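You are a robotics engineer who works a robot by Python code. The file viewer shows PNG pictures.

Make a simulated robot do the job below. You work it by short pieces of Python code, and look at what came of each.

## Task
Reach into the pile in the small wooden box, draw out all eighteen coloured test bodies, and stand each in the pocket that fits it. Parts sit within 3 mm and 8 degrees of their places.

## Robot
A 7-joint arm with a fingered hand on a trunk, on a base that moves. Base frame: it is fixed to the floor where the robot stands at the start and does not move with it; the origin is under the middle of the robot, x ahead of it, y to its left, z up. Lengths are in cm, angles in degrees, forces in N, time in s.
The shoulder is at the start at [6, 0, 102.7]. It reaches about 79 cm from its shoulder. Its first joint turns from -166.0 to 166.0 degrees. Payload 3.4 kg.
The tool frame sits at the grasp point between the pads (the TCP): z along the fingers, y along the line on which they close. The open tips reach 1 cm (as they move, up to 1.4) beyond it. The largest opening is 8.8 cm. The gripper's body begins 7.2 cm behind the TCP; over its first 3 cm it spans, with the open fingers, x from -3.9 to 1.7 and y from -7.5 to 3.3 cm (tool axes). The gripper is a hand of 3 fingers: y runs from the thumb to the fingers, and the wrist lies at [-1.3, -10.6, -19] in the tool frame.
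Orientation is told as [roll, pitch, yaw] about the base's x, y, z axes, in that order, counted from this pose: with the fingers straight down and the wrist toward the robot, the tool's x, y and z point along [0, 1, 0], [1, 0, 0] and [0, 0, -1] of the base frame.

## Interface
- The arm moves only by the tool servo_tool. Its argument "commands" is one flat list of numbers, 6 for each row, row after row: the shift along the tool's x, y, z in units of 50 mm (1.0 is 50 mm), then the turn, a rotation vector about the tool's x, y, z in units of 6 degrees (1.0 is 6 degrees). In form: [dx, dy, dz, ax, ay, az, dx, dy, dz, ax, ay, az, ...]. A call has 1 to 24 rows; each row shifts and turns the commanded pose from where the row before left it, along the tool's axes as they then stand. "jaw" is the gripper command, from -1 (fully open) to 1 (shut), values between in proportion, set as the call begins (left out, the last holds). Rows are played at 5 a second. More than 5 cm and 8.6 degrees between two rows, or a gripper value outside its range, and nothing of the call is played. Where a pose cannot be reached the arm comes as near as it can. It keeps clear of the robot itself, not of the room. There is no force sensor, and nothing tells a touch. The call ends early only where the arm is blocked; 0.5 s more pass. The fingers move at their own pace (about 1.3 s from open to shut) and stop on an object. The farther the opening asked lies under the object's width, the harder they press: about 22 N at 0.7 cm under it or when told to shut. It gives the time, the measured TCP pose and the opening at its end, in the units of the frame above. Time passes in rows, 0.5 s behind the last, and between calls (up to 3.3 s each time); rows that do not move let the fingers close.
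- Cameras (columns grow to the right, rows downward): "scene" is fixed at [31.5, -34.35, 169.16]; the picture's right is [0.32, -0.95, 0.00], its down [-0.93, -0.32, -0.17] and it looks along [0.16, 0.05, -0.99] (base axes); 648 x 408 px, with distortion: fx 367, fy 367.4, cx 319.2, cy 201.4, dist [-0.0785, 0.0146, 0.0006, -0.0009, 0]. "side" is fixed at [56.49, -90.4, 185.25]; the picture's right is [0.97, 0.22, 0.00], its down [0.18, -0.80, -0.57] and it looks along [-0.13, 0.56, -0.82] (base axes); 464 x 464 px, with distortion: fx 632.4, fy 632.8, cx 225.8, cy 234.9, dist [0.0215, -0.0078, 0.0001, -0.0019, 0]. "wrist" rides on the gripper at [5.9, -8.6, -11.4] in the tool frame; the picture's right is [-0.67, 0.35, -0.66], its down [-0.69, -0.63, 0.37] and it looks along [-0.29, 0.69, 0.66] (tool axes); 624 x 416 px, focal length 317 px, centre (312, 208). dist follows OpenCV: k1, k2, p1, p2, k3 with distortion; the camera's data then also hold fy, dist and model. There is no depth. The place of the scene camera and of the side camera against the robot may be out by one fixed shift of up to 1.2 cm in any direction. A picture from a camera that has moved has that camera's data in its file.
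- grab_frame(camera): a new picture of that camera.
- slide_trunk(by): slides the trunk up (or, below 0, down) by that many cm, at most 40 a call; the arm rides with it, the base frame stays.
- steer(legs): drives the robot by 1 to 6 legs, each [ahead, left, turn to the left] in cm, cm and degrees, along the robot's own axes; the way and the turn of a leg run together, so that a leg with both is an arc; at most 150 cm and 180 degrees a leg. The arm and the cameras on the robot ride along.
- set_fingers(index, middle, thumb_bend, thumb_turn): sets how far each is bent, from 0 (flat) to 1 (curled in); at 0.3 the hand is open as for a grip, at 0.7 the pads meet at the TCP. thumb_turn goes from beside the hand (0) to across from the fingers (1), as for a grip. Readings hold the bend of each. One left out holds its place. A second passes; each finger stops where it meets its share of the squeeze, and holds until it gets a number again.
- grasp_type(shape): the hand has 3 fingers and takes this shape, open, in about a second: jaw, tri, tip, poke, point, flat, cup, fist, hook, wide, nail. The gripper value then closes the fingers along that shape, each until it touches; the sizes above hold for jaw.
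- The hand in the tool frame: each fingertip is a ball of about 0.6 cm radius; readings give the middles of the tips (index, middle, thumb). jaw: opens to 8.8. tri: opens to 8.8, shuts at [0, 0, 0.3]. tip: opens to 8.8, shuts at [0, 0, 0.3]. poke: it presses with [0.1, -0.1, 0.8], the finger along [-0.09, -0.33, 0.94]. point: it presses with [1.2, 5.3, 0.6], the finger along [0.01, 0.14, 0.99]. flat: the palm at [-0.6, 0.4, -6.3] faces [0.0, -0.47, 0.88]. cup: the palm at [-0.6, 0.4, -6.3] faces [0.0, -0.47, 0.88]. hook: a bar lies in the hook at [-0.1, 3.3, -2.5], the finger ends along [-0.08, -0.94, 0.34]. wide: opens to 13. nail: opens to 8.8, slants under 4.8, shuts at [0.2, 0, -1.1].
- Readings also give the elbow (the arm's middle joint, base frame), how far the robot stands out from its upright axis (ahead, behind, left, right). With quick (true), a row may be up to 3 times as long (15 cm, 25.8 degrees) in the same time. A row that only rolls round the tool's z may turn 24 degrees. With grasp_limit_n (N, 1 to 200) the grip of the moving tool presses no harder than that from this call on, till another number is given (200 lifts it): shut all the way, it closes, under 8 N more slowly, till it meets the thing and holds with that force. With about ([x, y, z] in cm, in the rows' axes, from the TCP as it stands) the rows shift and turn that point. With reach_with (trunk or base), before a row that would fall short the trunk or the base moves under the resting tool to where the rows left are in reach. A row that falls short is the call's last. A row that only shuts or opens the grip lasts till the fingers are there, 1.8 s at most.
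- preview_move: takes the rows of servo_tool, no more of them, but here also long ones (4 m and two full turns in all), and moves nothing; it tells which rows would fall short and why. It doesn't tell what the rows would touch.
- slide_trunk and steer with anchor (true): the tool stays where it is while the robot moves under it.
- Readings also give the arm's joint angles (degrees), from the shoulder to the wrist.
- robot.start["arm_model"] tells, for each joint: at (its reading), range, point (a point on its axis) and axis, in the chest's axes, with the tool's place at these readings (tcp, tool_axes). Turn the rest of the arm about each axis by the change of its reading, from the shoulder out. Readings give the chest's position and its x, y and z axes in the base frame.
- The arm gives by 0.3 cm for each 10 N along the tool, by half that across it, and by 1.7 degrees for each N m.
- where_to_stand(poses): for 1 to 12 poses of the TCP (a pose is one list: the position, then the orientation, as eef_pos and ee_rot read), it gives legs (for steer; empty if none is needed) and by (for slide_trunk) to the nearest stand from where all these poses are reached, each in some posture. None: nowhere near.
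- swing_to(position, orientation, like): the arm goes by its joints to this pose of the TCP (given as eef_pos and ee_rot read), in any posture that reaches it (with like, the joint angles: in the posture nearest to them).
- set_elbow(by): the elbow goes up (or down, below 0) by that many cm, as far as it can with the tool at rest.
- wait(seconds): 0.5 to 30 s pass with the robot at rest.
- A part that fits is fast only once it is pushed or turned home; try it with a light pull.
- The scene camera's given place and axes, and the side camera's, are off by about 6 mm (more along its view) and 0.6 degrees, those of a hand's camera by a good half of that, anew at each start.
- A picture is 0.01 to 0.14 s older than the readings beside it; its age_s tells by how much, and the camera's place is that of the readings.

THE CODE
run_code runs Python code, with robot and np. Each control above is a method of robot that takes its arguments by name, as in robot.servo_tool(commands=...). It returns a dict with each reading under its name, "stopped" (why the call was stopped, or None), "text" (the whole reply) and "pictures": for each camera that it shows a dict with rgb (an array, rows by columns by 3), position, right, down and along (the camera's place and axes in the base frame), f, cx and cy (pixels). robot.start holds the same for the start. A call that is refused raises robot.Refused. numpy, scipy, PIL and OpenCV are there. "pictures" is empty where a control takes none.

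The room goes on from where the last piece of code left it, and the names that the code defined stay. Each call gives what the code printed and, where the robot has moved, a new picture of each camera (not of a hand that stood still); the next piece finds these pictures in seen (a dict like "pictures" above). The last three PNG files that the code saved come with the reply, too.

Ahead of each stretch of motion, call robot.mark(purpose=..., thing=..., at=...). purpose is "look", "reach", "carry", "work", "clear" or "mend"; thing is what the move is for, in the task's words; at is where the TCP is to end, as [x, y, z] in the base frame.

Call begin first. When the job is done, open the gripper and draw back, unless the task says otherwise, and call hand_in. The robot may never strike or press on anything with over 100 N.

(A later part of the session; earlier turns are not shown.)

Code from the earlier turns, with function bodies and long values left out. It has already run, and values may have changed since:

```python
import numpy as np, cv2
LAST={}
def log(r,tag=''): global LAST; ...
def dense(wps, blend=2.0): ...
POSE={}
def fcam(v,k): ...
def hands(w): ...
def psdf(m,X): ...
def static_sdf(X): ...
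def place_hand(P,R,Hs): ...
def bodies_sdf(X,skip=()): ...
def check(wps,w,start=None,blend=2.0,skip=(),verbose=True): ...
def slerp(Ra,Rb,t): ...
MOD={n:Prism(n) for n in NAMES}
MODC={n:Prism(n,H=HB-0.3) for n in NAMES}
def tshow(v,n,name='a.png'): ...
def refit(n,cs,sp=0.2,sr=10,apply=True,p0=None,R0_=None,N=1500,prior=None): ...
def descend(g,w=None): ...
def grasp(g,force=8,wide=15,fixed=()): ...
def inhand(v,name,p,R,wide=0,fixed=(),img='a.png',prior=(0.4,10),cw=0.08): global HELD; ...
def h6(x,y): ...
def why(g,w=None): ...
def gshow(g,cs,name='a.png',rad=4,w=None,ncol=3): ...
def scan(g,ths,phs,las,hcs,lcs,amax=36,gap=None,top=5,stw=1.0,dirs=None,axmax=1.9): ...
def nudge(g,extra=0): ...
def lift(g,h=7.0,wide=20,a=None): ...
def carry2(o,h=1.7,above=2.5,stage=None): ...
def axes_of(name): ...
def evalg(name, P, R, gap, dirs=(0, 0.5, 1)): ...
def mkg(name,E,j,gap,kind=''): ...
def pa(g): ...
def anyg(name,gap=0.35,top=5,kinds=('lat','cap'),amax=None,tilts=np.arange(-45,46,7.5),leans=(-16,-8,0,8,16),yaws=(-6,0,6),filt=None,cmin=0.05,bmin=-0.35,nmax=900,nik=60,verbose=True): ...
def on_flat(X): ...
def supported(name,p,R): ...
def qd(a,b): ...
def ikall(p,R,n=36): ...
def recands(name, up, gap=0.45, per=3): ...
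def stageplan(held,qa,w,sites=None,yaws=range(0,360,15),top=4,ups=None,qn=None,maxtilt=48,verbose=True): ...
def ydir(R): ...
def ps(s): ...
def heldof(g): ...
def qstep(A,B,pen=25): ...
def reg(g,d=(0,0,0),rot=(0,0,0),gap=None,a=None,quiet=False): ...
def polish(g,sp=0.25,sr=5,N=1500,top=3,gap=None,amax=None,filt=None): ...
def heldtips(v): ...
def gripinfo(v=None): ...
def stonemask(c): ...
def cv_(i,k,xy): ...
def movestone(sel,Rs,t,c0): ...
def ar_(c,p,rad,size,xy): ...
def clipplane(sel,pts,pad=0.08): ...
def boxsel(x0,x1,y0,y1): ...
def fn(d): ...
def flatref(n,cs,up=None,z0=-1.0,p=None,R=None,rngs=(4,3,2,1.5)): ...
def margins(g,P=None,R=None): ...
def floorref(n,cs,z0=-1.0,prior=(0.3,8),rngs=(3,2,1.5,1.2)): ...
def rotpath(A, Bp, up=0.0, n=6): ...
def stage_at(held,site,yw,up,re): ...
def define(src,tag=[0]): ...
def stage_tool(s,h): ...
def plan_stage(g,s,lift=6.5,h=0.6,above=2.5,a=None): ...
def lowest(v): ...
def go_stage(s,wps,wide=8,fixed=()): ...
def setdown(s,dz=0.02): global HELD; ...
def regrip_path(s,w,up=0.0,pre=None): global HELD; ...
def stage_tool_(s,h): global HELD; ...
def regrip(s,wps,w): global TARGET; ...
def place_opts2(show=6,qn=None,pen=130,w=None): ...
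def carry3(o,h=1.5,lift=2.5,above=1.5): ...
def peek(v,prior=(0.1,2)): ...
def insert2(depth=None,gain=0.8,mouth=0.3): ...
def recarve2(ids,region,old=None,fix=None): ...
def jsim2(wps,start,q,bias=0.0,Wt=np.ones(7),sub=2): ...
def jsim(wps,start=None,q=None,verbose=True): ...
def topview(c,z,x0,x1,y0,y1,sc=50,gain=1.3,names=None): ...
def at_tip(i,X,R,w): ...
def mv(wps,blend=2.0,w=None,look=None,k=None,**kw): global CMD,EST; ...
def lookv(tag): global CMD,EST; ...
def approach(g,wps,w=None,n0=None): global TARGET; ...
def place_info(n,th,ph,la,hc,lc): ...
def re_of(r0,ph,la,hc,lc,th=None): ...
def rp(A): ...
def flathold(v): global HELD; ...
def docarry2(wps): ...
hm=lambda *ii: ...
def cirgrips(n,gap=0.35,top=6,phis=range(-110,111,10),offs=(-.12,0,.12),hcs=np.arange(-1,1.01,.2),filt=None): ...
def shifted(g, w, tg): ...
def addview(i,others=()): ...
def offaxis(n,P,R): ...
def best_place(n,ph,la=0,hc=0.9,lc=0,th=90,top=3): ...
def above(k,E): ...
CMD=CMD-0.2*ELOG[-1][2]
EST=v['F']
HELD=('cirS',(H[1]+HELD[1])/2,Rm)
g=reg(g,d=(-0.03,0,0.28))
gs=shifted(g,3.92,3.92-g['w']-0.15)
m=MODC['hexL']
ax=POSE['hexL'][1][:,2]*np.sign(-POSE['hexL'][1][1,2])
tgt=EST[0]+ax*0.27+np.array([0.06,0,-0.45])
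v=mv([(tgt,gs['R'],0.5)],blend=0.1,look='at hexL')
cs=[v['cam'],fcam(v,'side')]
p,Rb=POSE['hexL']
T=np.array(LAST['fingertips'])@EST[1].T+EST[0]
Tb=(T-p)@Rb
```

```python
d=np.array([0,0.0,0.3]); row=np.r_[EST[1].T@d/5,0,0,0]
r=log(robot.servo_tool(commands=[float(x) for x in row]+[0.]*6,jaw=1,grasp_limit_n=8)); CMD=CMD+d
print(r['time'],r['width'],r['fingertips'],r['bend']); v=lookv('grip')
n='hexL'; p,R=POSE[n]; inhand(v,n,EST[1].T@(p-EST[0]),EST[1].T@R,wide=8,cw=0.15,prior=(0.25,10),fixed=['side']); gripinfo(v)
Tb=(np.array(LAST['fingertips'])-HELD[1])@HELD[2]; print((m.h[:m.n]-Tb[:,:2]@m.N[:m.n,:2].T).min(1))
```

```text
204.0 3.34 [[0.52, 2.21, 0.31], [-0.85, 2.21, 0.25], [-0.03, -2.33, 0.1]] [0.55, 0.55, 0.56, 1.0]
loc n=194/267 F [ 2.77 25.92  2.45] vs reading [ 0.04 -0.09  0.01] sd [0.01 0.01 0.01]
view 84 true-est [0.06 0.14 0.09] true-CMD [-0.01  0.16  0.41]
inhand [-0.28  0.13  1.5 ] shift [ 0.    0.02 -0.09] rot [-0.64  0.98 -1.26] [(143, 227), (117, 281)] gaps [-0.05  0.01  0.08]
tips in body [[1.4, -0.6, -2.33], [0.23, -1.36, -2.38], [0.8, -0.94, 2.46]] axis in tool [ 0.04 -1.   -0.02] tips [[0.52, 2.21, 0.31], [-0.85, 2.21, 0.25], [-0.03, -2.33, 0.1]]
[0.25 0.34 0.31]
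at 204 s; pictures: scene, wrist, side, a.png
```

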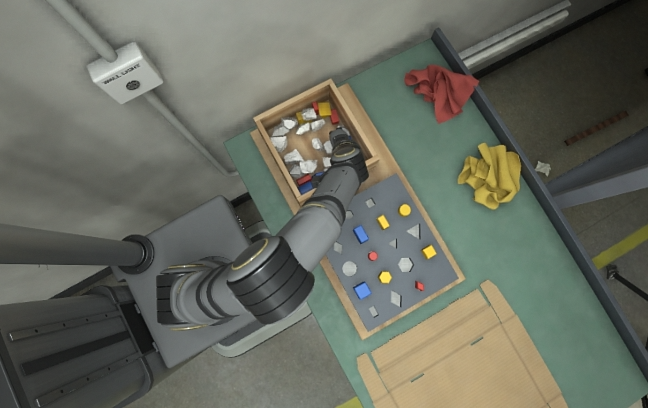

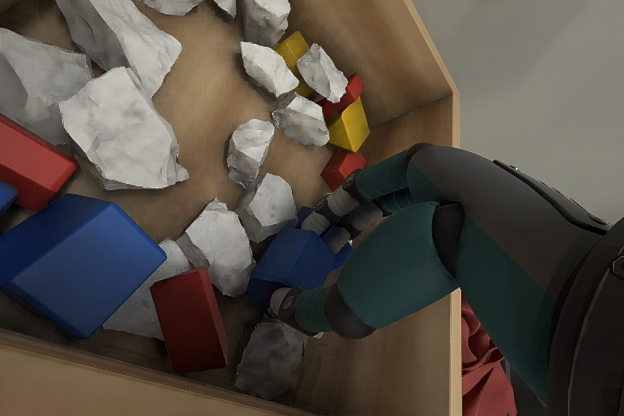

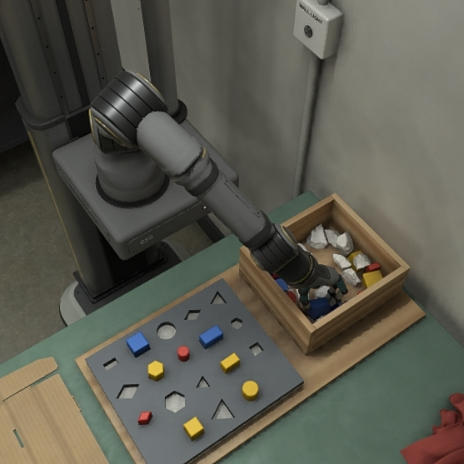

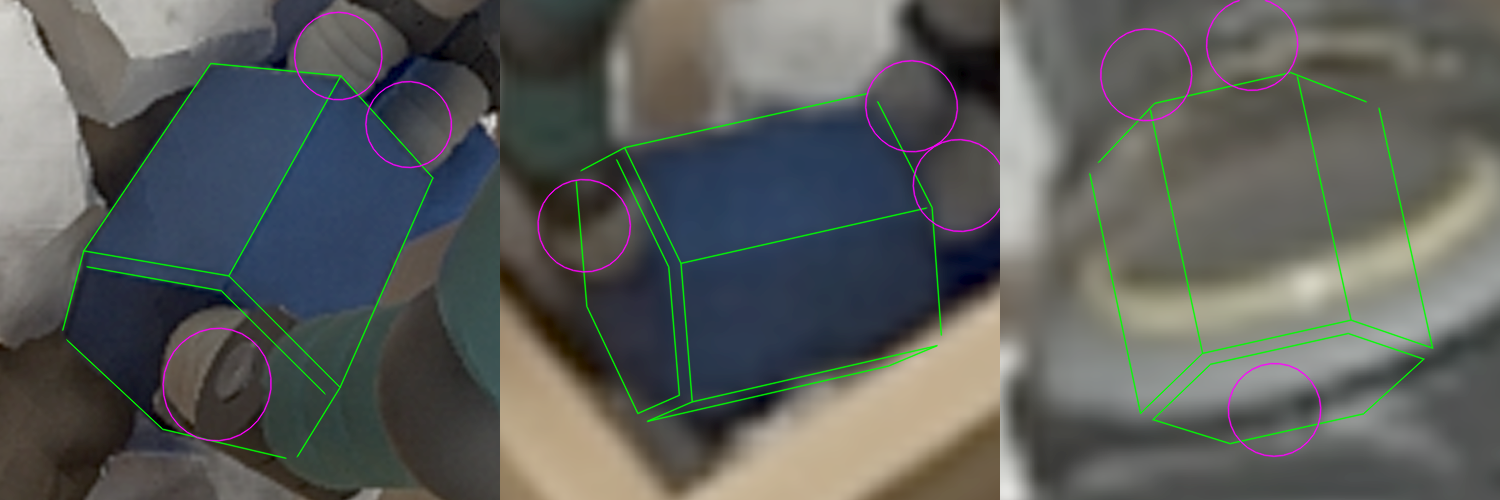

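```python
SS=stageplan(HELD,np.array(LAST['joint angles']),LAST['width'],sites=[(9.6,-11.6),(9.6,-12.4),(10.2,-12),(9.6,11.6),(9.6,12.4),(0,9),(6,2.8),(6.2,-0.5),(2.5,-1.5)],top=10)
```

```text
630 (10.2, -12) yaw 180 up -60 c2.5 tip2.06 ydir 2>90>6 G [6.0, 50.0, 0.0, 1.1, -0.45] ang [6, 10] tip0.32 c0.8 pc0.4 [34, 40, 2, 93, 56, 22, -84] [65, 79, 36, 53, 33, 79, -157] [43, 58, -5, 82, 68, 74, -74]
631 (9.6, -12.4) yaw 180 up -60 c2.1 tip2.06 ydir 2>90>6 G [6.0, 50.0, 0.0, 1.1, -0.45] ang [6, 10] tip0.32 c0.9 pc0.4 [35, 40, 2, 94, 57, 22, -85] [66, 79, 36, 53, 32, 80, -158] [43, 58, -5, 82, 68, 74, -74]
632 (6.2, -0.5) yaw 255 up -60 c2.5 tip2.06 ydir 77>-15>114 G [-126.0, -35.0, 0.0, 1.1, 0.6] ang [6, 14] tip0.60 c0.6 pc0.3 [30, 47, 2, 81, 39, 67, -126] [46, 55, 3, 107, 105, 72, -114] [79, 71, 60, 83, -11, 69, -155]
634 (9.6, -11.6) yaw 180 up -60 c2.0 tip2.06 ydir 2>90>6 G [6.0, 50.0, 0.0, 1.1, -0.45] ang [6, 10] tip0.32 c0.8 pc0.4 [34, 39, 1, 96, 59, 21, -86] [66, 77, 35, 57, 34, 78, -159] [43, 58, -5, 82, 68, 74, -74]
637 (6.2, -0.5) yaw 270 up -60 c1.4 tip2.06 ydir 92>-0>54 G [-126.0, -40.0, 0.0, 1.1, 0.45] ang [6, 15] tip0.47 c0.7 pc0.8 [29, 53, 4, 71, 32, 77, -132] [41, 58, -2, 95, 93, 76, -106] [41, 30, 5, 127, 111, 38, 153]
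642 (6.2, -0.5) yaw 195 up -60 c2.5 tip2.06 ydir 17>105>6 G [6.0, 50.0, 0.0, 1.1, -0.45] ang [6, 10] tip0.32 c0.8 pc0.4 [34, 29, 11, 114, 70, 19, -107] [74, 78, 54, 78, 13, 71, -156] [51, 58, 7, 82, 59, 68, -72]
647 (9.6, -12.4) yaw 165 up -60 c2.2 tip2.06 ydir -13>75>6 G [6.0, 60.0, 0.0, 0.9, -0.45] ang [6, 6] tip0.32 c0.9 pc0.3 [29, 38, -1, 98, 54, 11, -68] [55, 65, 12, 67, 58, 74, -158] [46, 65, -2, 74, 68, 81, -69]
648 (10.2, -12) yaw 165 up -60 c2.5 tip2.06 ydir -13>75>6 G [6.0, 60.0, 0.0, 0.9, -0.45] ang [6, 6] tip0.32 c0.9 pc0.3 [28, 38, -1, 97, 51, 11, -64] [54, 66, 12, 66, 59, 74, -157] [46, 65, -2, 74, 68, 81, -69]
648 (6.2, -0.5) yaw 210 up -60 c2.5 tip2.06 ydir 32>120>6 G [6.0, 50.0, 0.0, 1.1, -0.45] ang [6, 10] tip0.32 c0.8 pc0.4 [38, 33, 13, 108, 56, 30, -108] [61, 82, 48, 56, 11, 92, -158] [43, 58, -5, 82, 68, 74, -74]
654 (9.6, -11.6) yaw 165 up -60 c2.4 tip2.06 ydir -13>75>6 G [6.0, 60.0, 0.0, 0.9, -0.45] ang [6, 6] tip0.32 c0.9 pc0.3 [28, 37, -2, 99, 56, 11, -69] [54, 64, 11, 69, 60, 74, -159] [46, 65, -2, 74, 68, 81, -69]
at 204 s; pictures: none, as the robot has not moved
```

```python
for i in (1,5,8):
    s=SS[i]; ps(s); wps=plan_stage(g,s,lift=7.0,a=(-0.1,-0.1,1)); print(len(dense([EST]+wps)[0])-1)
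    rp=lambda A:[(A[0]+[0,0,1.6],A[1],0.8)]+[(P_+[0,0,0],R_,1.0) for P_,R_,*_ in rotpath((A[0]+[0,0,1.6],A[1]),(s['re']['P']+[0,0,2.0],s['re']['R']),0.5)]+[(s['re']['P'],s['re']['R'],0.6)]
    rw,c=regrip_path(s,4.3,pre=rp)
```

```text
631 (9.6, -12.4) yaw 180 up -60 c2.1 tip2.06 ydir 2>90>6 G [6.0, 50.0, 0.0, 1.1, -0.45] ang [6, 10] tip0.32 c0.9 pc0.4 [35, 40, 2, 94, 57, 22, -85] [66, 79, 36, 53, 32, 80, -158] [43, 58, -5, 82, 68, 74, -74]
transit up,d4,pw (0, -10, 0.7) clear 0.9 len 43 zmax 13.8
{'static': '2.26@0/80 s12', 'bodies': '0.06@0/80 s3', 'stones': '0.91@0/80 s2', 'held': [0.5, 2.0, 1.9, 0.6, 1.8, 3.4, 6.4, 9.0, 9.0, 8.5, 7.3, 5.9, 2.3, 3.4, 1.6, 0.6]}
jsim step 6 travel [25, 28, 31, 22, 19, 21, 24] end [49, 41, 20, 94, 30, 17, -67] margin 33 |q6|min 17 arm clr 2.0 elbow [-25.  -3.  41.]
every row is in reach
16
{'static': '0.25@84/85 s2', 'bodies': '0.14@0/85 s0', 'stones': '31.33@84/85 s4'}
jsim step 23 travel [67, 51, 60, 63, 38, 61, 100] end [72, 84, 52, 53, 16, 77, -151] margin 21 |q6|min 17 arm clr 2.0 elbow [-27. -13.  24.]
642 (6.2, -0.5) yaw 195 up -60 c2.5 tip2.06 ydir 17>105>6 G [6.0, 50.0, 0.0, 1.1, -0.45] ang [6, 10] tip0.32 c0.8 pc0.4 [34, 29, 11, 114, 70, 19, -107] [74, 78, 54, 78, 13, 71, -156] [51, 58, 7, 82, 59, 68, -72]
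transit up,d4,pw (12, 0, 0.7) clear 1.8 len 30 zmax 15.1
{'static': '2.26@0/70 s12', 'bodies': '0.05@0/70 s3', 'stones': '0.90@0/70 s0', 'held': [0.5, 1.8, 2.1, 1.8, 3.2, 4.2, 5.2, 6.8, 8.6, 7.7, 3.4, 3.3, 1.5, 0.6]}
jsim step 6 travel [31, 41, 19, 2, 20, 25, 14] end [56, 33, 36, 114, 34, 11, -79] margin 33 |q6|min 11 arm clr 2.0 elbow [-27.  -2.  44.]
every row is in reach
14
{'static': '0.25@84/85 s2', 'bodies': '0.14@0/85 s0', 'stones': '18.82@59/85 s3'}
jsim step 31 travel [72, 54, 33, 39, 50, 67, 80] end [77, 82, 60, 78, 4, 70, -151] margin 21 |q6|min 11 arm clr 2.0 elbow [-30. -14.  25.]
648 (6.2, -0.5) yaw 210 up -60 c2.5 tip2.06 ydir 32>120>6 G [6.0, 50.0, 0.0, 1.1, -0.45] ang [6, 10] tip0.32 c0.8 pc0.4 [38, 33, 13, 108, 56, 30, -108] [61, 82, 48, 56, 11, 92, -158] [43, 58, -5, 82, 68, 74, -74]
transit up,d4,pw (12, 0, 0.7) clear 1.8 len 30 zmax 15.2
{'static': '2.26@0/65 s12', 'bodies': '0.05@0/65 s3', 'stones': '0.90@0/65 s0', 'held': [0.5, 1.9, 2.1, 1.8, 3.2, 4.3, 5.9, 8.2, 8.3, 6.1, 3.2, 1.5, 0.6]}
jsim step 6 travel [31, 42, 17, 8, 17, 15, 11] end [55, 36, 33, 108, 34, 24, -93] margin 33 |q6|min 18 arm clr 2.0 elbow [-27.  -3.  43.]
every row is in reach
13
{'static': '0.25@84/85 s2', 'bodies': '0.14@0/85 s0', 'stones': '19.04@46/85 s3'}
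jsim step 32 travel [62, 49, 22, 56, 37, 74, 69] end [61, 82, 50, 56, 10, 92, -158] margin 14 |q6|min 18 arm clr 2.0 elbow [-23. -11.  25.]
at 204 s; pictures: scene, wrist, side
```

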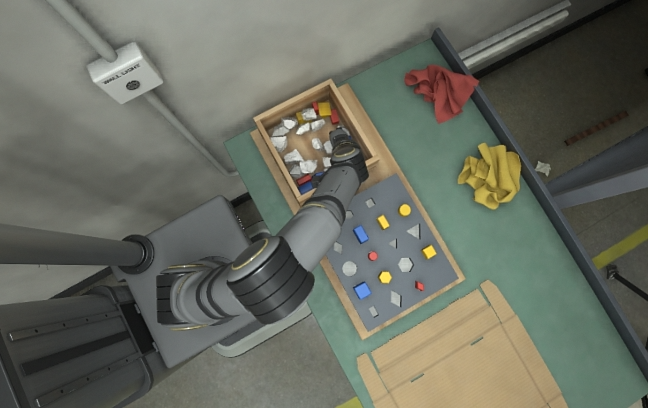

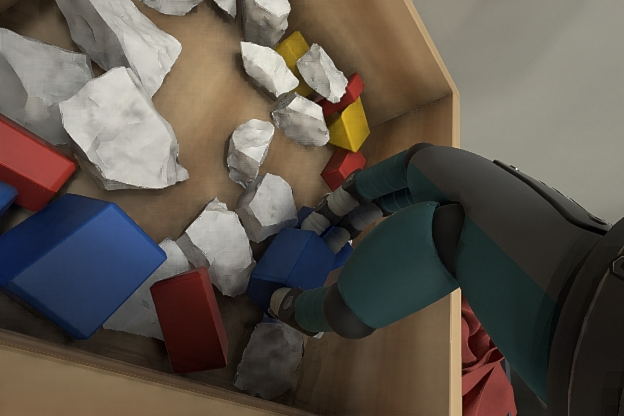

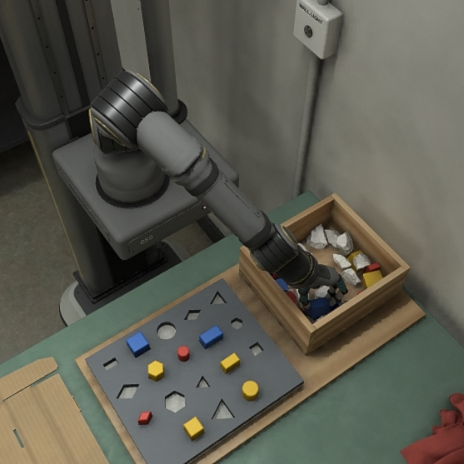

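```python
s=SS[8]; print(supported('hexL',*s['pose'])); wps=plan_stage(g,s,lift=7.0,a=(-0.1,-0.1,1)); v=go_stage(s,wps,fixed=['side','scene'])
```

```text
0.3429692257411157
transit up,d4,pw (12, 0, 0.7) clear 1.8 len 30 zmax 15.2
{'static': '2.26@0/65 s12', 'bodies': '0.05@0/65 s3', 'stones': '0.90@0/65 s0', 'held': [0.5, 1.9, 2.1, 1.8, 3.2, 4.3, 5.9, 8.2, 8.3, 6.1, 3.2, 1.5, 0.6]}
jsim step 6 travel [31, 42, 17, 8, 17, 15, 11] end [55, 36, 33, 108, 34, 24, -93] margin 33 |q6|min 18 arm clr 2.0 elbow [-27.  -3.  43.]
every row is in reach
rows 13 t 207.2 at [ 5.99 -0.35  3.74] err [ 0.11 -0.04  0.01] deg 1.10 w 3.14 q [53, 36, 31, 107, 34, 24, -92]
loc n=194/208 F [ 5.88 -0.49  3.79] vs reading [-0.   -0.11  0.02] sd [0.02 0.01 0.02]
view 85 true-est [-0.12 -0.14  0.05] true-CMD [-0.01 -0.12  0.22]
inhand [-0.25  0.07  1.53] shift [ 0.02 -0.06  0.03] rot [-0.16  1.54  0.61] [(148, 227), (130, 279), (37, 279)] gaps [0.   0.07 0.03]
tips in body [[1.44, -0.58, -2.38], [0.28, -1.37, -2.45], [0.81, -0.97, 2.4]] axis in tool [ 0.05 -1.   -0.02] tips [[0.52, 2.21, 0.31], [-0.85, 2.21, 0.25], [-0.06, -2.33, 0.32]]
body at [ 6.12 -0.72  2.28] lowest 0.58 up [ 0.52 -0.86  0.01]
at 207 s; pictures: scene, wrist, side, a.png
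```

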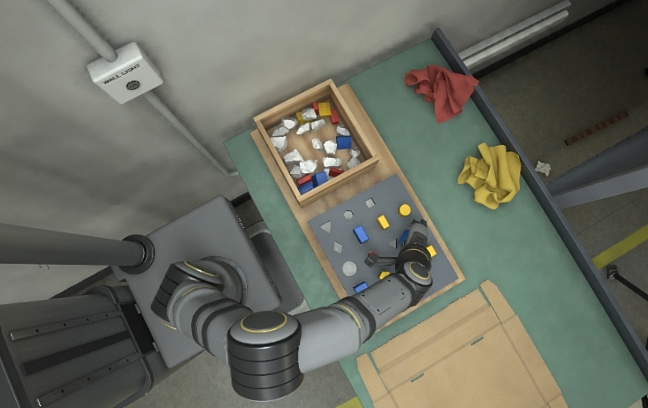

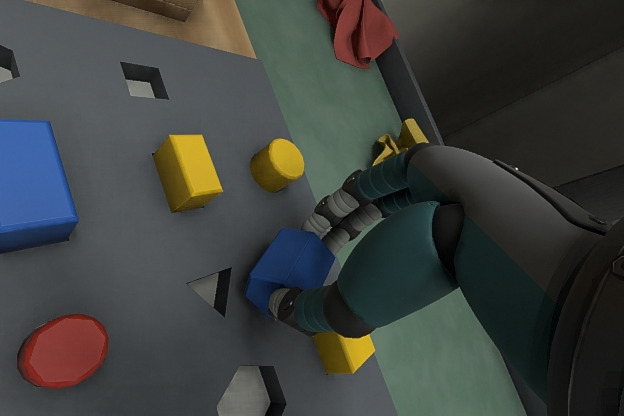

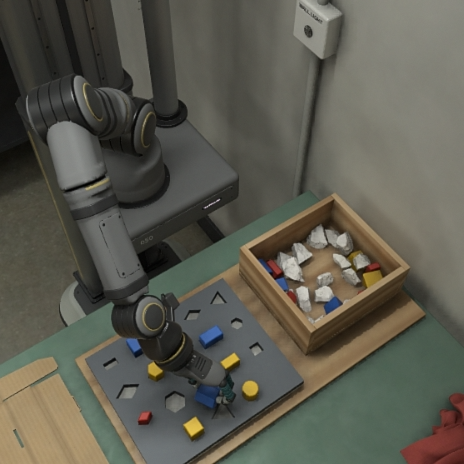

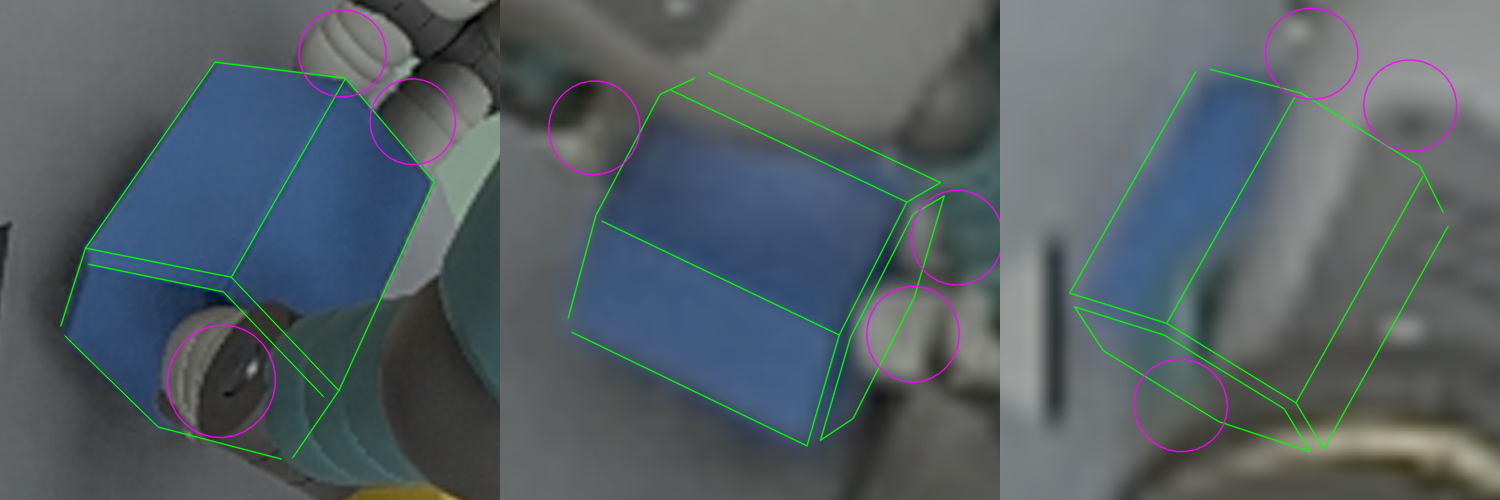

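```python
FIX=[fcam(v,'side'),fcam(v,'scene')]
def prof(wps,w,start,name,pose):
    P,R=dense([start]+list(wps),0.5); P=np.concatenate([P[:-1]+(P[1:]-P[:-1])*f for f in (0,)]+[P[-1:]]); X=place_hand(P,R,hands(np.full(len(P),w))); r=hands([w])[0,:,3]
    c=psdf(MOD[name],(X-pose[0])@pose[1])-r; st=static_sdf(X)-r; ob=bodies_sdf(X,(name,))-r
    print('self',c.min(1).round(2).tolist()); print('static',st.min(1).round(1).tolist()); print('others',ob.min(1).round(1).tolist())
r_=s['re']; print(r_['w'], r_['R'][2])
def rp(A):
    Pe,Re=r_['P'],r_['R']; a=np.array([0,0,1.]); a=a-Re[:,1]*(a@Re[:,1]); a/=np.linalg.norm(a)
    top=Pe+a*2.6
    return [(A[0]+[0,0,1.7],A[1],0.8)]+[(P_,R_,1.0) for P_,R_,*_ in rotpath((A[0]+[0,0,1.7],A[1]),(top,Re),0.4)]+[(Pe,Re,1.0)]
rw,c=regrip_path(s,4.3,pre=rp); prof(rw,4.3,stage_tool(s,0.02),'hexL',s['pose'])
```

```text
3.2498338594440437 [-0.59  0.41 -0.7 ]
{'static': '0.25@84/85 s2', 'bodies': '0.20@0/85 s0', 'stones': '19.74@47/85 s3'}
jsim step 9 travel [30, 48, 19, 58, 27, 76, 69] end [59, 80, 43, 56, 17, 93, -161] margin 11 |q6|min 23 arm clr 2.0 elbow [-23. -10.  26.]
self [0.2, 0.24, 0.71, 1.03, 0.99, 0.91, 0.85, 0.88, 0.98, 1.11, 1.25, 1.4, 1.54, 1.58, 1.39, 0.79, 0.53, 0.45]
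static [2.2, 2.9, 3.7, 3.8, 3.8, 3.7, 3.6, 3.5, 3.4, 3.3, 3.1, 3.0, 2.9, 2.7, 2.6, 1.9, 1.0, 0.2]
others [2.0, 3.8, 3.8, 3.8, 3.8, 3.8, 3.8, 3.8, 3.8, 3.8, 3.8, 3.8, 1.5, 1.2, 0.9, 0.7, 1.0, 1.3]
at 207 s; pictures: none, as the robot has not moved
```

```python
setdown(s); v,g=regrip(s,rw,4.3); margins(g,*EST)
```

```text
{'static': '2.21@14/15 s2', 'bodies': '3.80@0/15 s68', 'stones': '20.38@14/15 s4', 'held': [0.5, 0.1, 0.0]}
rows 2 t 208.3 at [ 5.72 -0.3   3.2 ] err [-0.2  -0.04  0.02] deg 0.59 w 3.31 q [54, 36, 33, 108, 35, 22, -94]
rows 17 t 213.4 at [ 5.44 -1.55  2.53] err [ 0.29 -0.14  0.34] deg 0.33 w 4.19 q [60, 81, 47, 56, 13, 92, -159]
loc n=238/301 F [ 5.35 -1.67  2.4 ] vs reading [ 0.03 -0.14 -0.18] sd [0.01 0.01 0.01]
view 86 true-est [-0.09 -0.12 -0.13] true-CMD [ 0.2  -0.3   0.28]
hexL [ 6.21 -0.51  1.65] moved [ 0.01 -0.01  0.  ] axis [-0.86 -0.51  0.  ] [(133, 229), (199, 280), (116, 279)]
G [ 6.   50.    0.    1.1  -0.45] w3.25 ang [6. 6. 6.] axial [1.57 0.5  1.19] margin +x-x+z-z [0.4 0.6 0.8 0.5] clr [ 0.29  1.28 19.85] dz0.00 tips z [2.6  3.47 1.05]
off plan [-0.22 -0.19 -0.21] 0.8 deg
tips [[0.47, 2.69, 0.32], [-0.89, 2.64, 0.34], [0.06, -2.84, 0.25]]
w3.24 ang [ 6. 18.  6.] margin +x-x+z-z [0.4 0.  1.  0. ] balls in body [[2.23, -0.14, 1.51], [2.22, -1.07, 0.45], [-2.23, -0.89, 1.17]] dy 0.10
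at 213 s; pictures: scene, wrist, side, a.png
```

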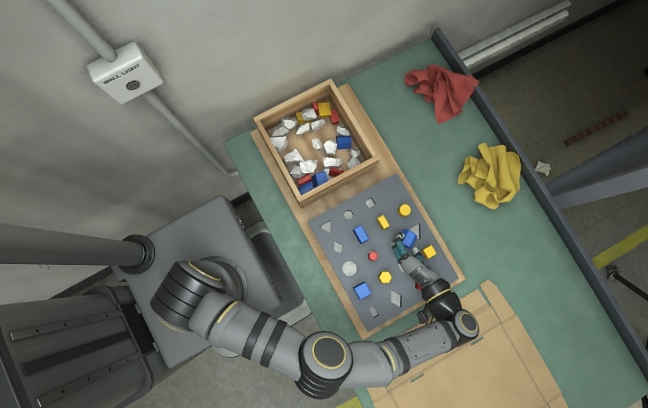

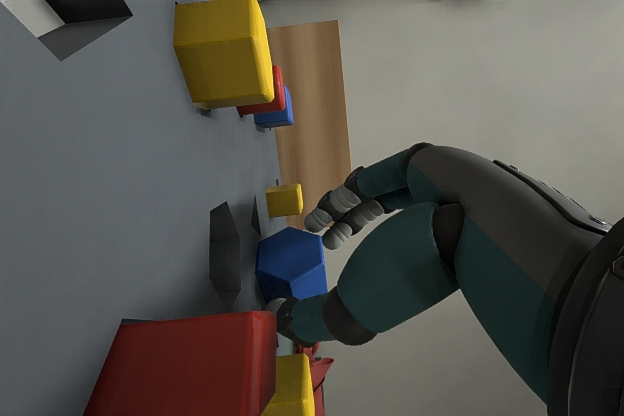

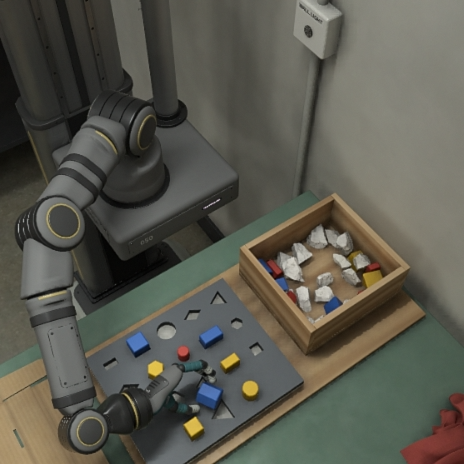

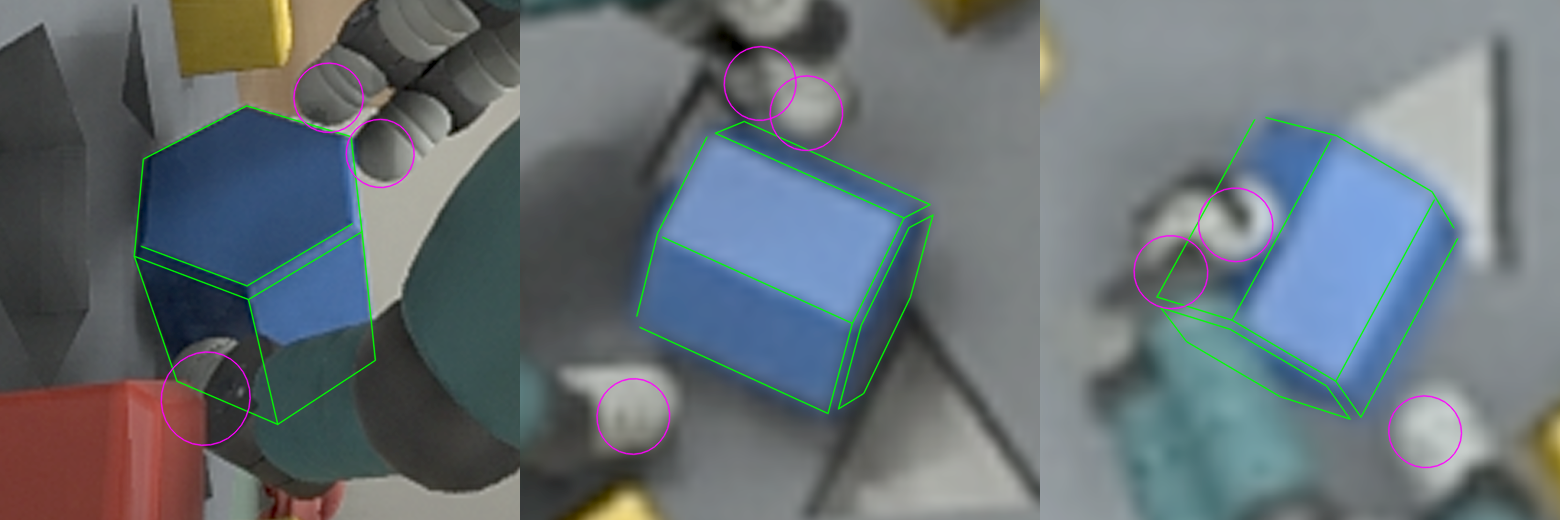

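```python
print(v['cam'].p); check([(g['P'],g['R'],0.5)],4.2,skip=['hexL']); v=nudge(g); margins(g,*EST)
```

```text
[ -0.09 -16.25   3.24]
{'static': '0.27@9/10 s2', 'bodies': '1.06@0/10 s20', 'stones': '19.83@9/10 s3'}
rows 1 t 214.0 at [ 5.2  -1.29  2.18] err [ 0.03  0.14 -0.02] deg 0.27 w 4.19 q [60, 81, 47, 56, 12, 92, -159]
loc n=244/294 F [ 5.26 -1.43  2.14] vs reading [ 0.14 -0.15 -0.1 ] sd [0.01 0.01 0.01]
view 87 true-est [ 0.09  0.01 -0.06] true-CMD [ 0.25 -0.23  0.16]
off plan [-0.04 -0.06  0.08] 0.2 deg
tips [[0.47, 2.69, 0.32], [-0.89, 2.64, 0.34], [0.06, -2.84, 0.25]]
w3.25 ang [6. 6. 6.] margin +x-x+z-z [0.4 0.5 1.  0.4] balls in body [[2.23, 0.21, 1.48], [2.23, -0.71, 0.41], [-2.23, -0.55, 1.12]] dy 0.09
at 214 s; pictures: scene, wrist, side, c.png
```

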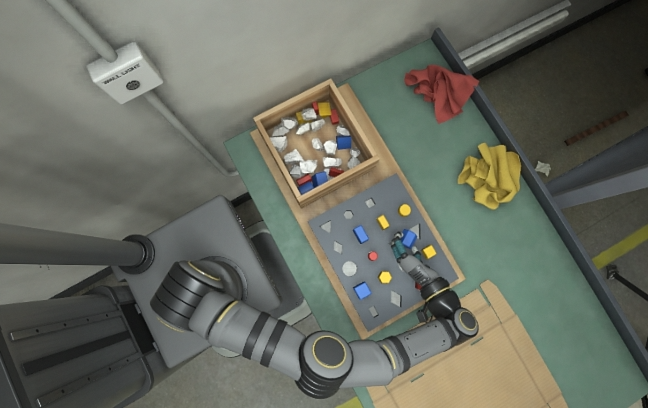

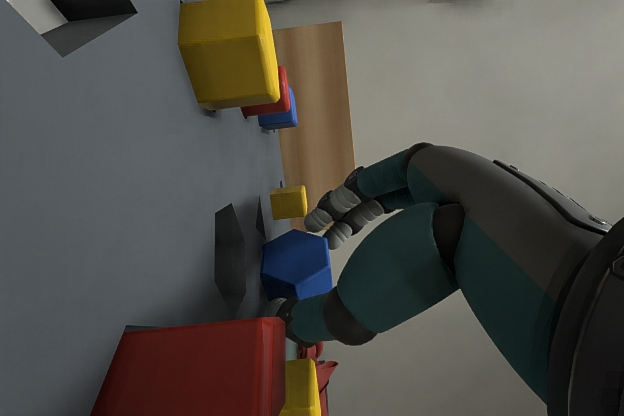

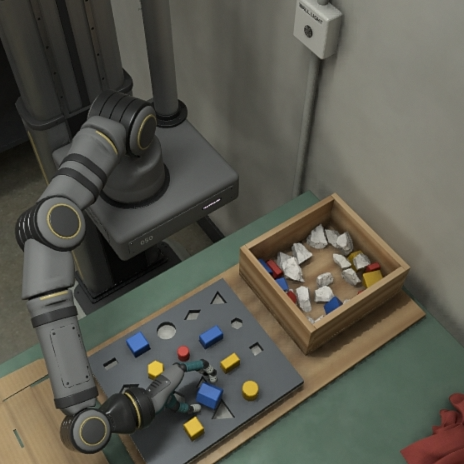

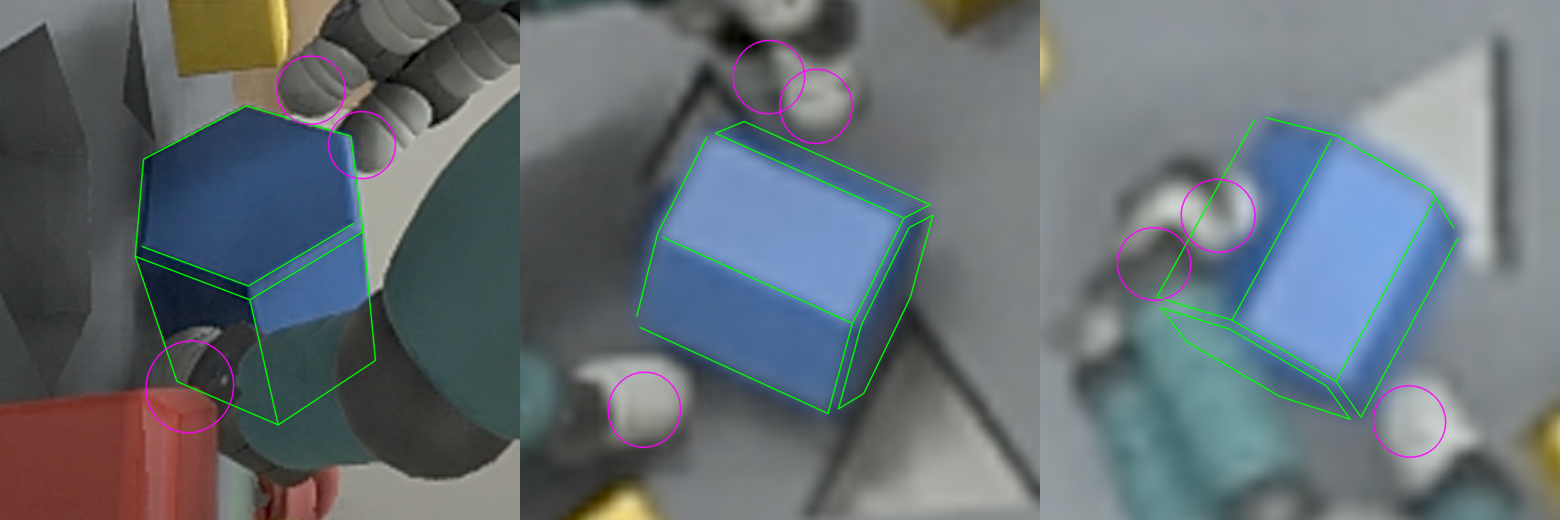

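```python
v=grasp(g,force=8,wide=8,fixed=['side','scene']); lowest(v); Hfree=HELD
H=flathold(v)
```

```text
grip t 215.3 w 2.89 [[0.51, 2.04, 0.35], [-0.89, 2.02, 0.2], [-0.09, -2.22, 0.15]] [0.57, 0.57, 0.56, 1.0]
loc n=235/291 F [ 5.24 -1.41  2.07] vs reading [ 0.14 -0.11 -0.13] sd [0.01 0.01 0.01]
view 88 true-est [-0.02  0.01 -0.06] true-CMD [ 0.23 -0.22  0.09]
inhand [-0.7   0.07  1.13] shift [-0.03 -0.03 -0.08] rot [-0.78 -1.29 -0.65] [(137, 285), (188, 280), (132, 279)] gaps [ 0.05  0.12 -0.05]
tips in body [[2.28, 0.34, 1.41], [2.35, -0.54, 0.33], [-2.18, -0.52, 1.16]] axis in tool [ 0.78 -0.02 -0.62] tips [[0.51, 2.04, 0.35], [-0.89, 2.02, 0.2], [-0.09, -2.22, 0.15]]
body at [ 6.21 -0.58  1.71] lowest 0.02 up [ 0.5  -0.86 -0.03]
hexL [ 6.22 -0.52  1.66] moved [ 0.01  0.05 -0.05] axis [-0.85 -0.52  0.  ] [(75, 229), (187, 280)]
flat vs free [0.01 0.02 0.07] 1.7 deg
at 215 s; pictures: scene, wrist, side, a.png
```

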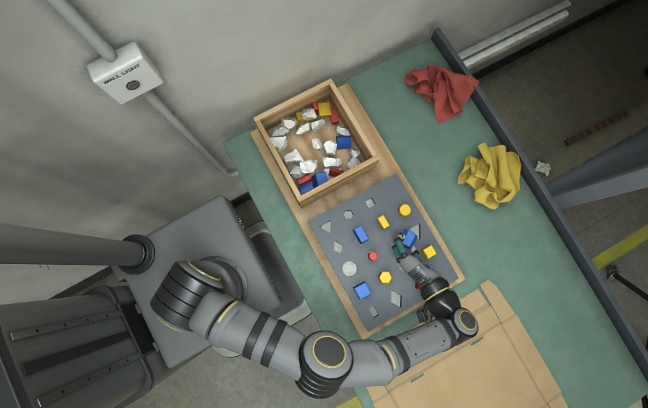

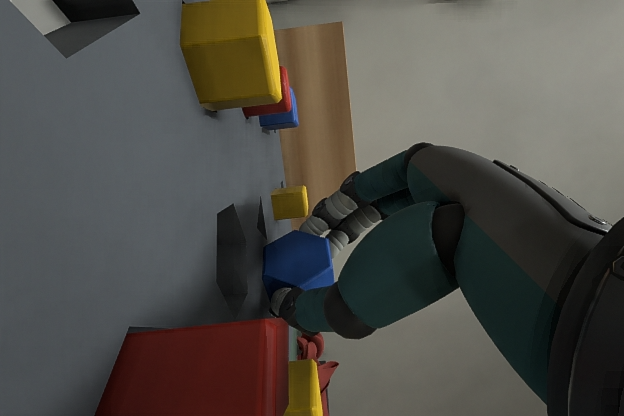

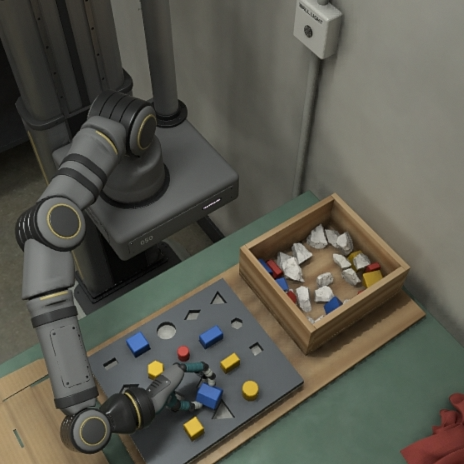

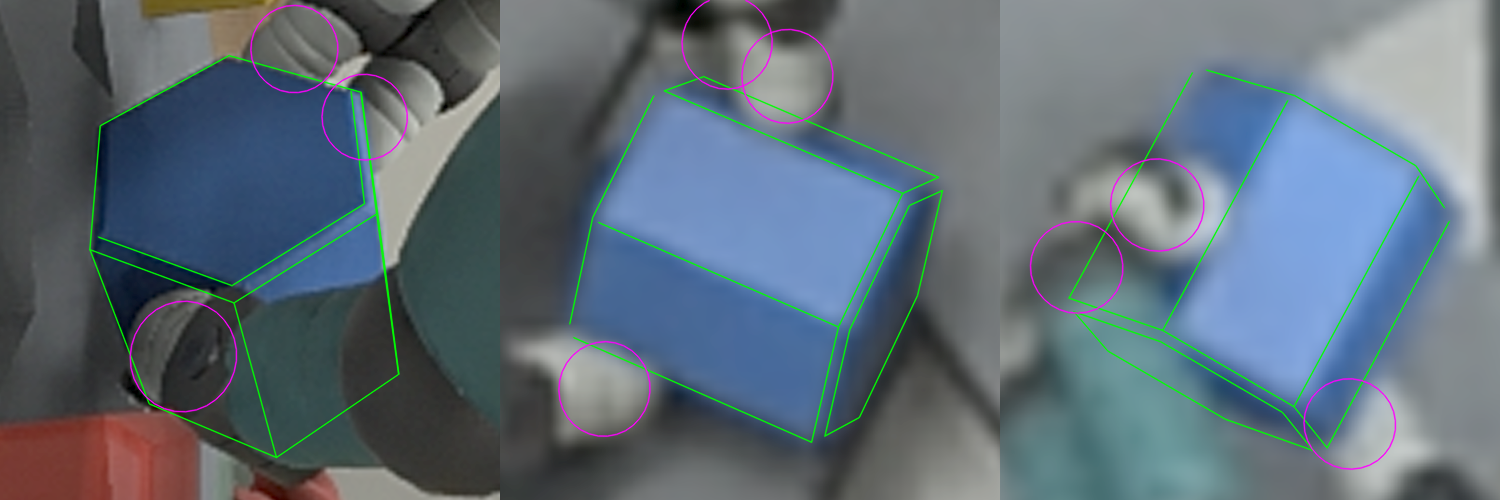

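```python
HELD=Hfree; O=place_opts2(w=4.1); wps=carry3(O[0])
```

```text
k 0 cost 192 clr 0.63 (far 3.8 bodies 0.6) ydir 6 tilt 51 turn 121 [47, 59, 1, 80, 62, 72, -71]
k 3 cost 203 clr 0.62 (far 3.8 bodies 0.6) ydir -174 tilt 51 turn 120 [0, 65, 0, 68, -43, 93, -150]
k 4 cost 298 clr 0.44 (far 3.8 bodies 0.4) ydir -114 tilt 51 turn 159 [2, 38, 0, 125, -103, 54, -134]
depth -1.22
transit up,d4,pw (4, 0, 1) clear 2.3 len 7 zmax 6.2
{'static': '0.56@0/100 s2', 'bodies': '1.47@0/100 s19', 'stones': '19.98@22/100 s3', 'held': [1.0, 2.5, 2.4, 2.4, 2.3, 2.3, 2.3, 2.3, 2.4, 2.4, 2.4, 2.5, 2.5, 2.6, 2.6, 2.7, 2.8, 2.9, 2.4, 1.5]}
jsim step 7 travel [5, 26, 24, 27, 30, 31, 100] end [64, 58, 25, 82, 42, 63, -61] margin 13 |q6|min 63 arm clr 2.0 elbow [-27. -10.  35.]
every row is in reach
rows 20
at 215 s; pictures: scene, wrist, side
```

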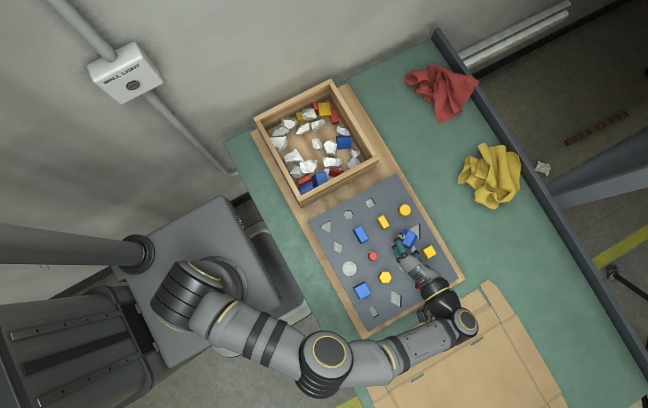

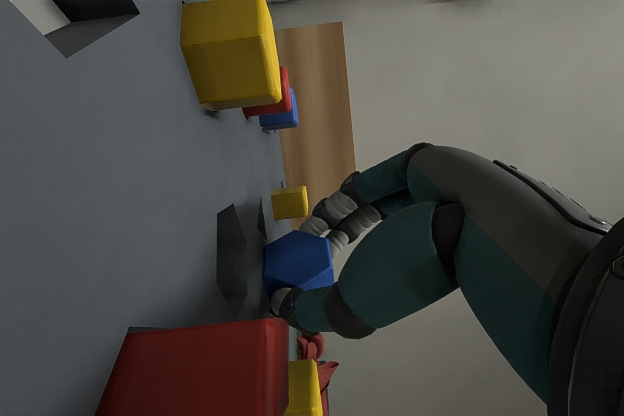

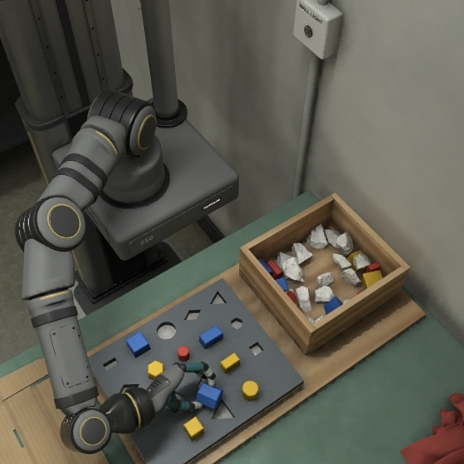

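```python
v=docarry2(wps)
```

```text
rows 20 t 219.9 at [ 3.23 -6.08  4.76] err [0.11 0.19 0.21] deg 0.44 w 2.79 q [65, 58, 26, 82, 41, 62, -60]
loc n=322/335 F [ 3.13 -6.18  4.72] vs reading [-0.03 -0.01 -0.05] sd [0.02 0.02 0.03]
view 89 true-est [0.01 0.09 0.17] true-CMD [0.1  0.01 0.21]
peek shift [-0.02 -0.03  0.05] rot [ 0.94  0.65 -0.3 ] [(131, 229)] median px 0.44
hexL foot off [-0.    0.08] foot z 1.67 tilt 0.4 yaw 0.1
at 220 s; pictures: scene, wrist, side, b.png
```

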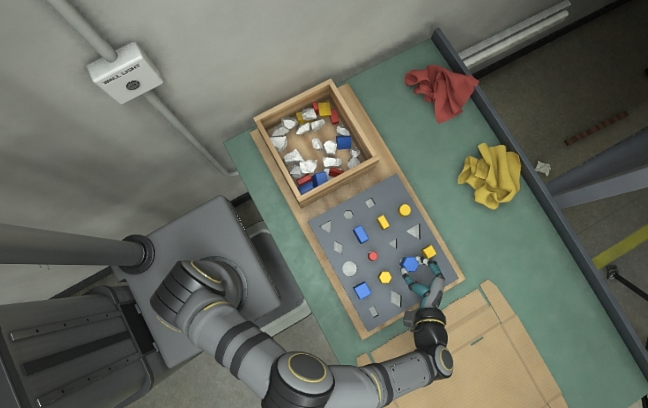

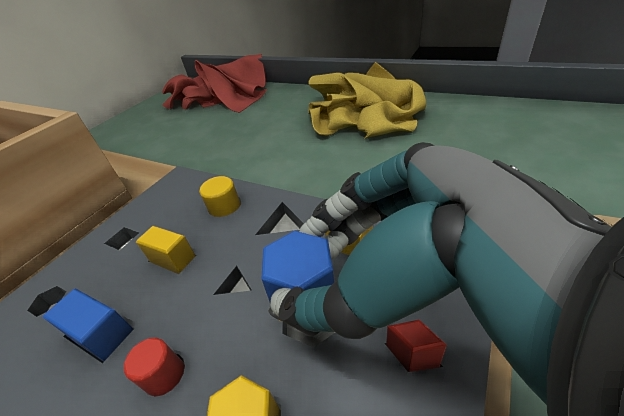

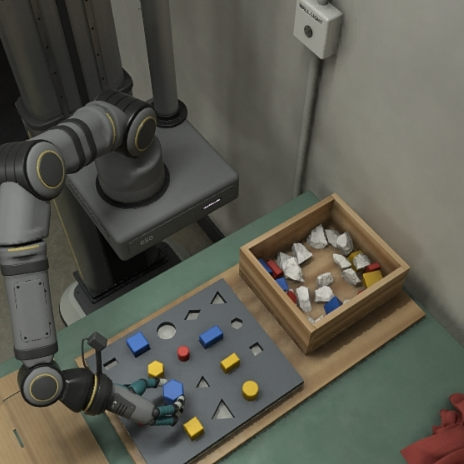

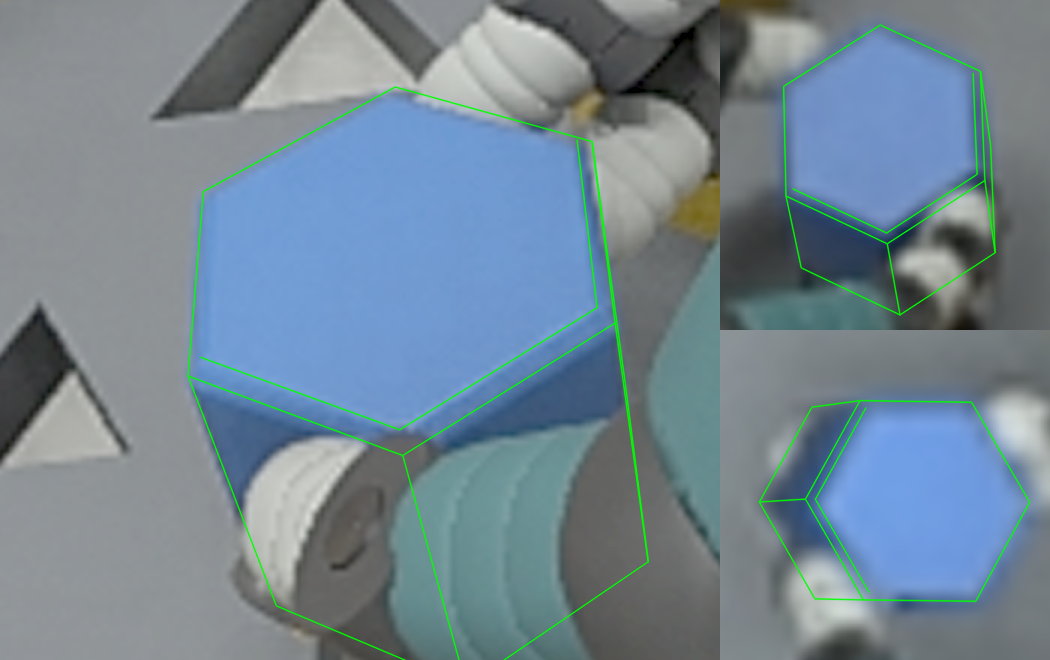

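```python
p,R,_=peek(v); HELD=('hexL',p,slerp(HELD[2],R,0.6)); v=insert2()
```

```text
peek shift [-0.02 -0.03  0.05] rot [ 0.94  0.65 -0.3 ] [(131, 229)] median px 0.44
corr [ 0.02 -0.1  -1.32] 0.8 deg
rows 3 t 220.9 at [ 3.18 -6.22  3.18] err [ 0.03  0.07 -0.22] deg 0.41 w 2.79 q [65, 60, 26, 82, 41, 62, -62]
loc n=307/318 F [ 3.13 -6.32  3.35] vs reading [-0.05 -0.02  0.04] sd [0.02 0.02 0.03]
view 90 true-est [-0.02 -0.04 -0.05] true-CMD [ 0.06 -0.03  0.11]
peek shift [ 0.   -0.01 -0.  ] rot [ 0.55  0.29 -0.09] [(131, 229)] median px 0.10
hexL foot off [-0.01 -0.03] foot z 0.25 tilt 0.2 yaw 0.1
{'static': '0.40@19/20 s1', 'bodies': '0.93@19/20 s13', 'stones': '26.35@19/20 s0', 'held': [0.1, -0.4, -0.9, -1.2]}
rows 4 t 222.4 at [ 3.26 -6.25  1.82] err [ 0.12  0.03 -0.06] deg 0.40 w 2.79 q [64, 62, 26, 81, 41, 60, -63]
loc n=271/280 F [ 3.22 -6.29  1.82] vs reading [-0.02  0.04  0.04] sd [0.02 0.02 0.03]
view 91 true-est [ 0.08 -0.01 -0.06] true-CMD [ 0.13 -0.04  0.03]
peek shift [ 0.   -0.01 -0.01] rot [ 0.59  0.24 -0.04] [(128, 229)] median px 0.09
hexL foot off [ 0.07 -0.02] foot z -1.28 tilt 0.2 yaw 0.2
at 222 s; pictures: scene, wrist, side, b.png
```

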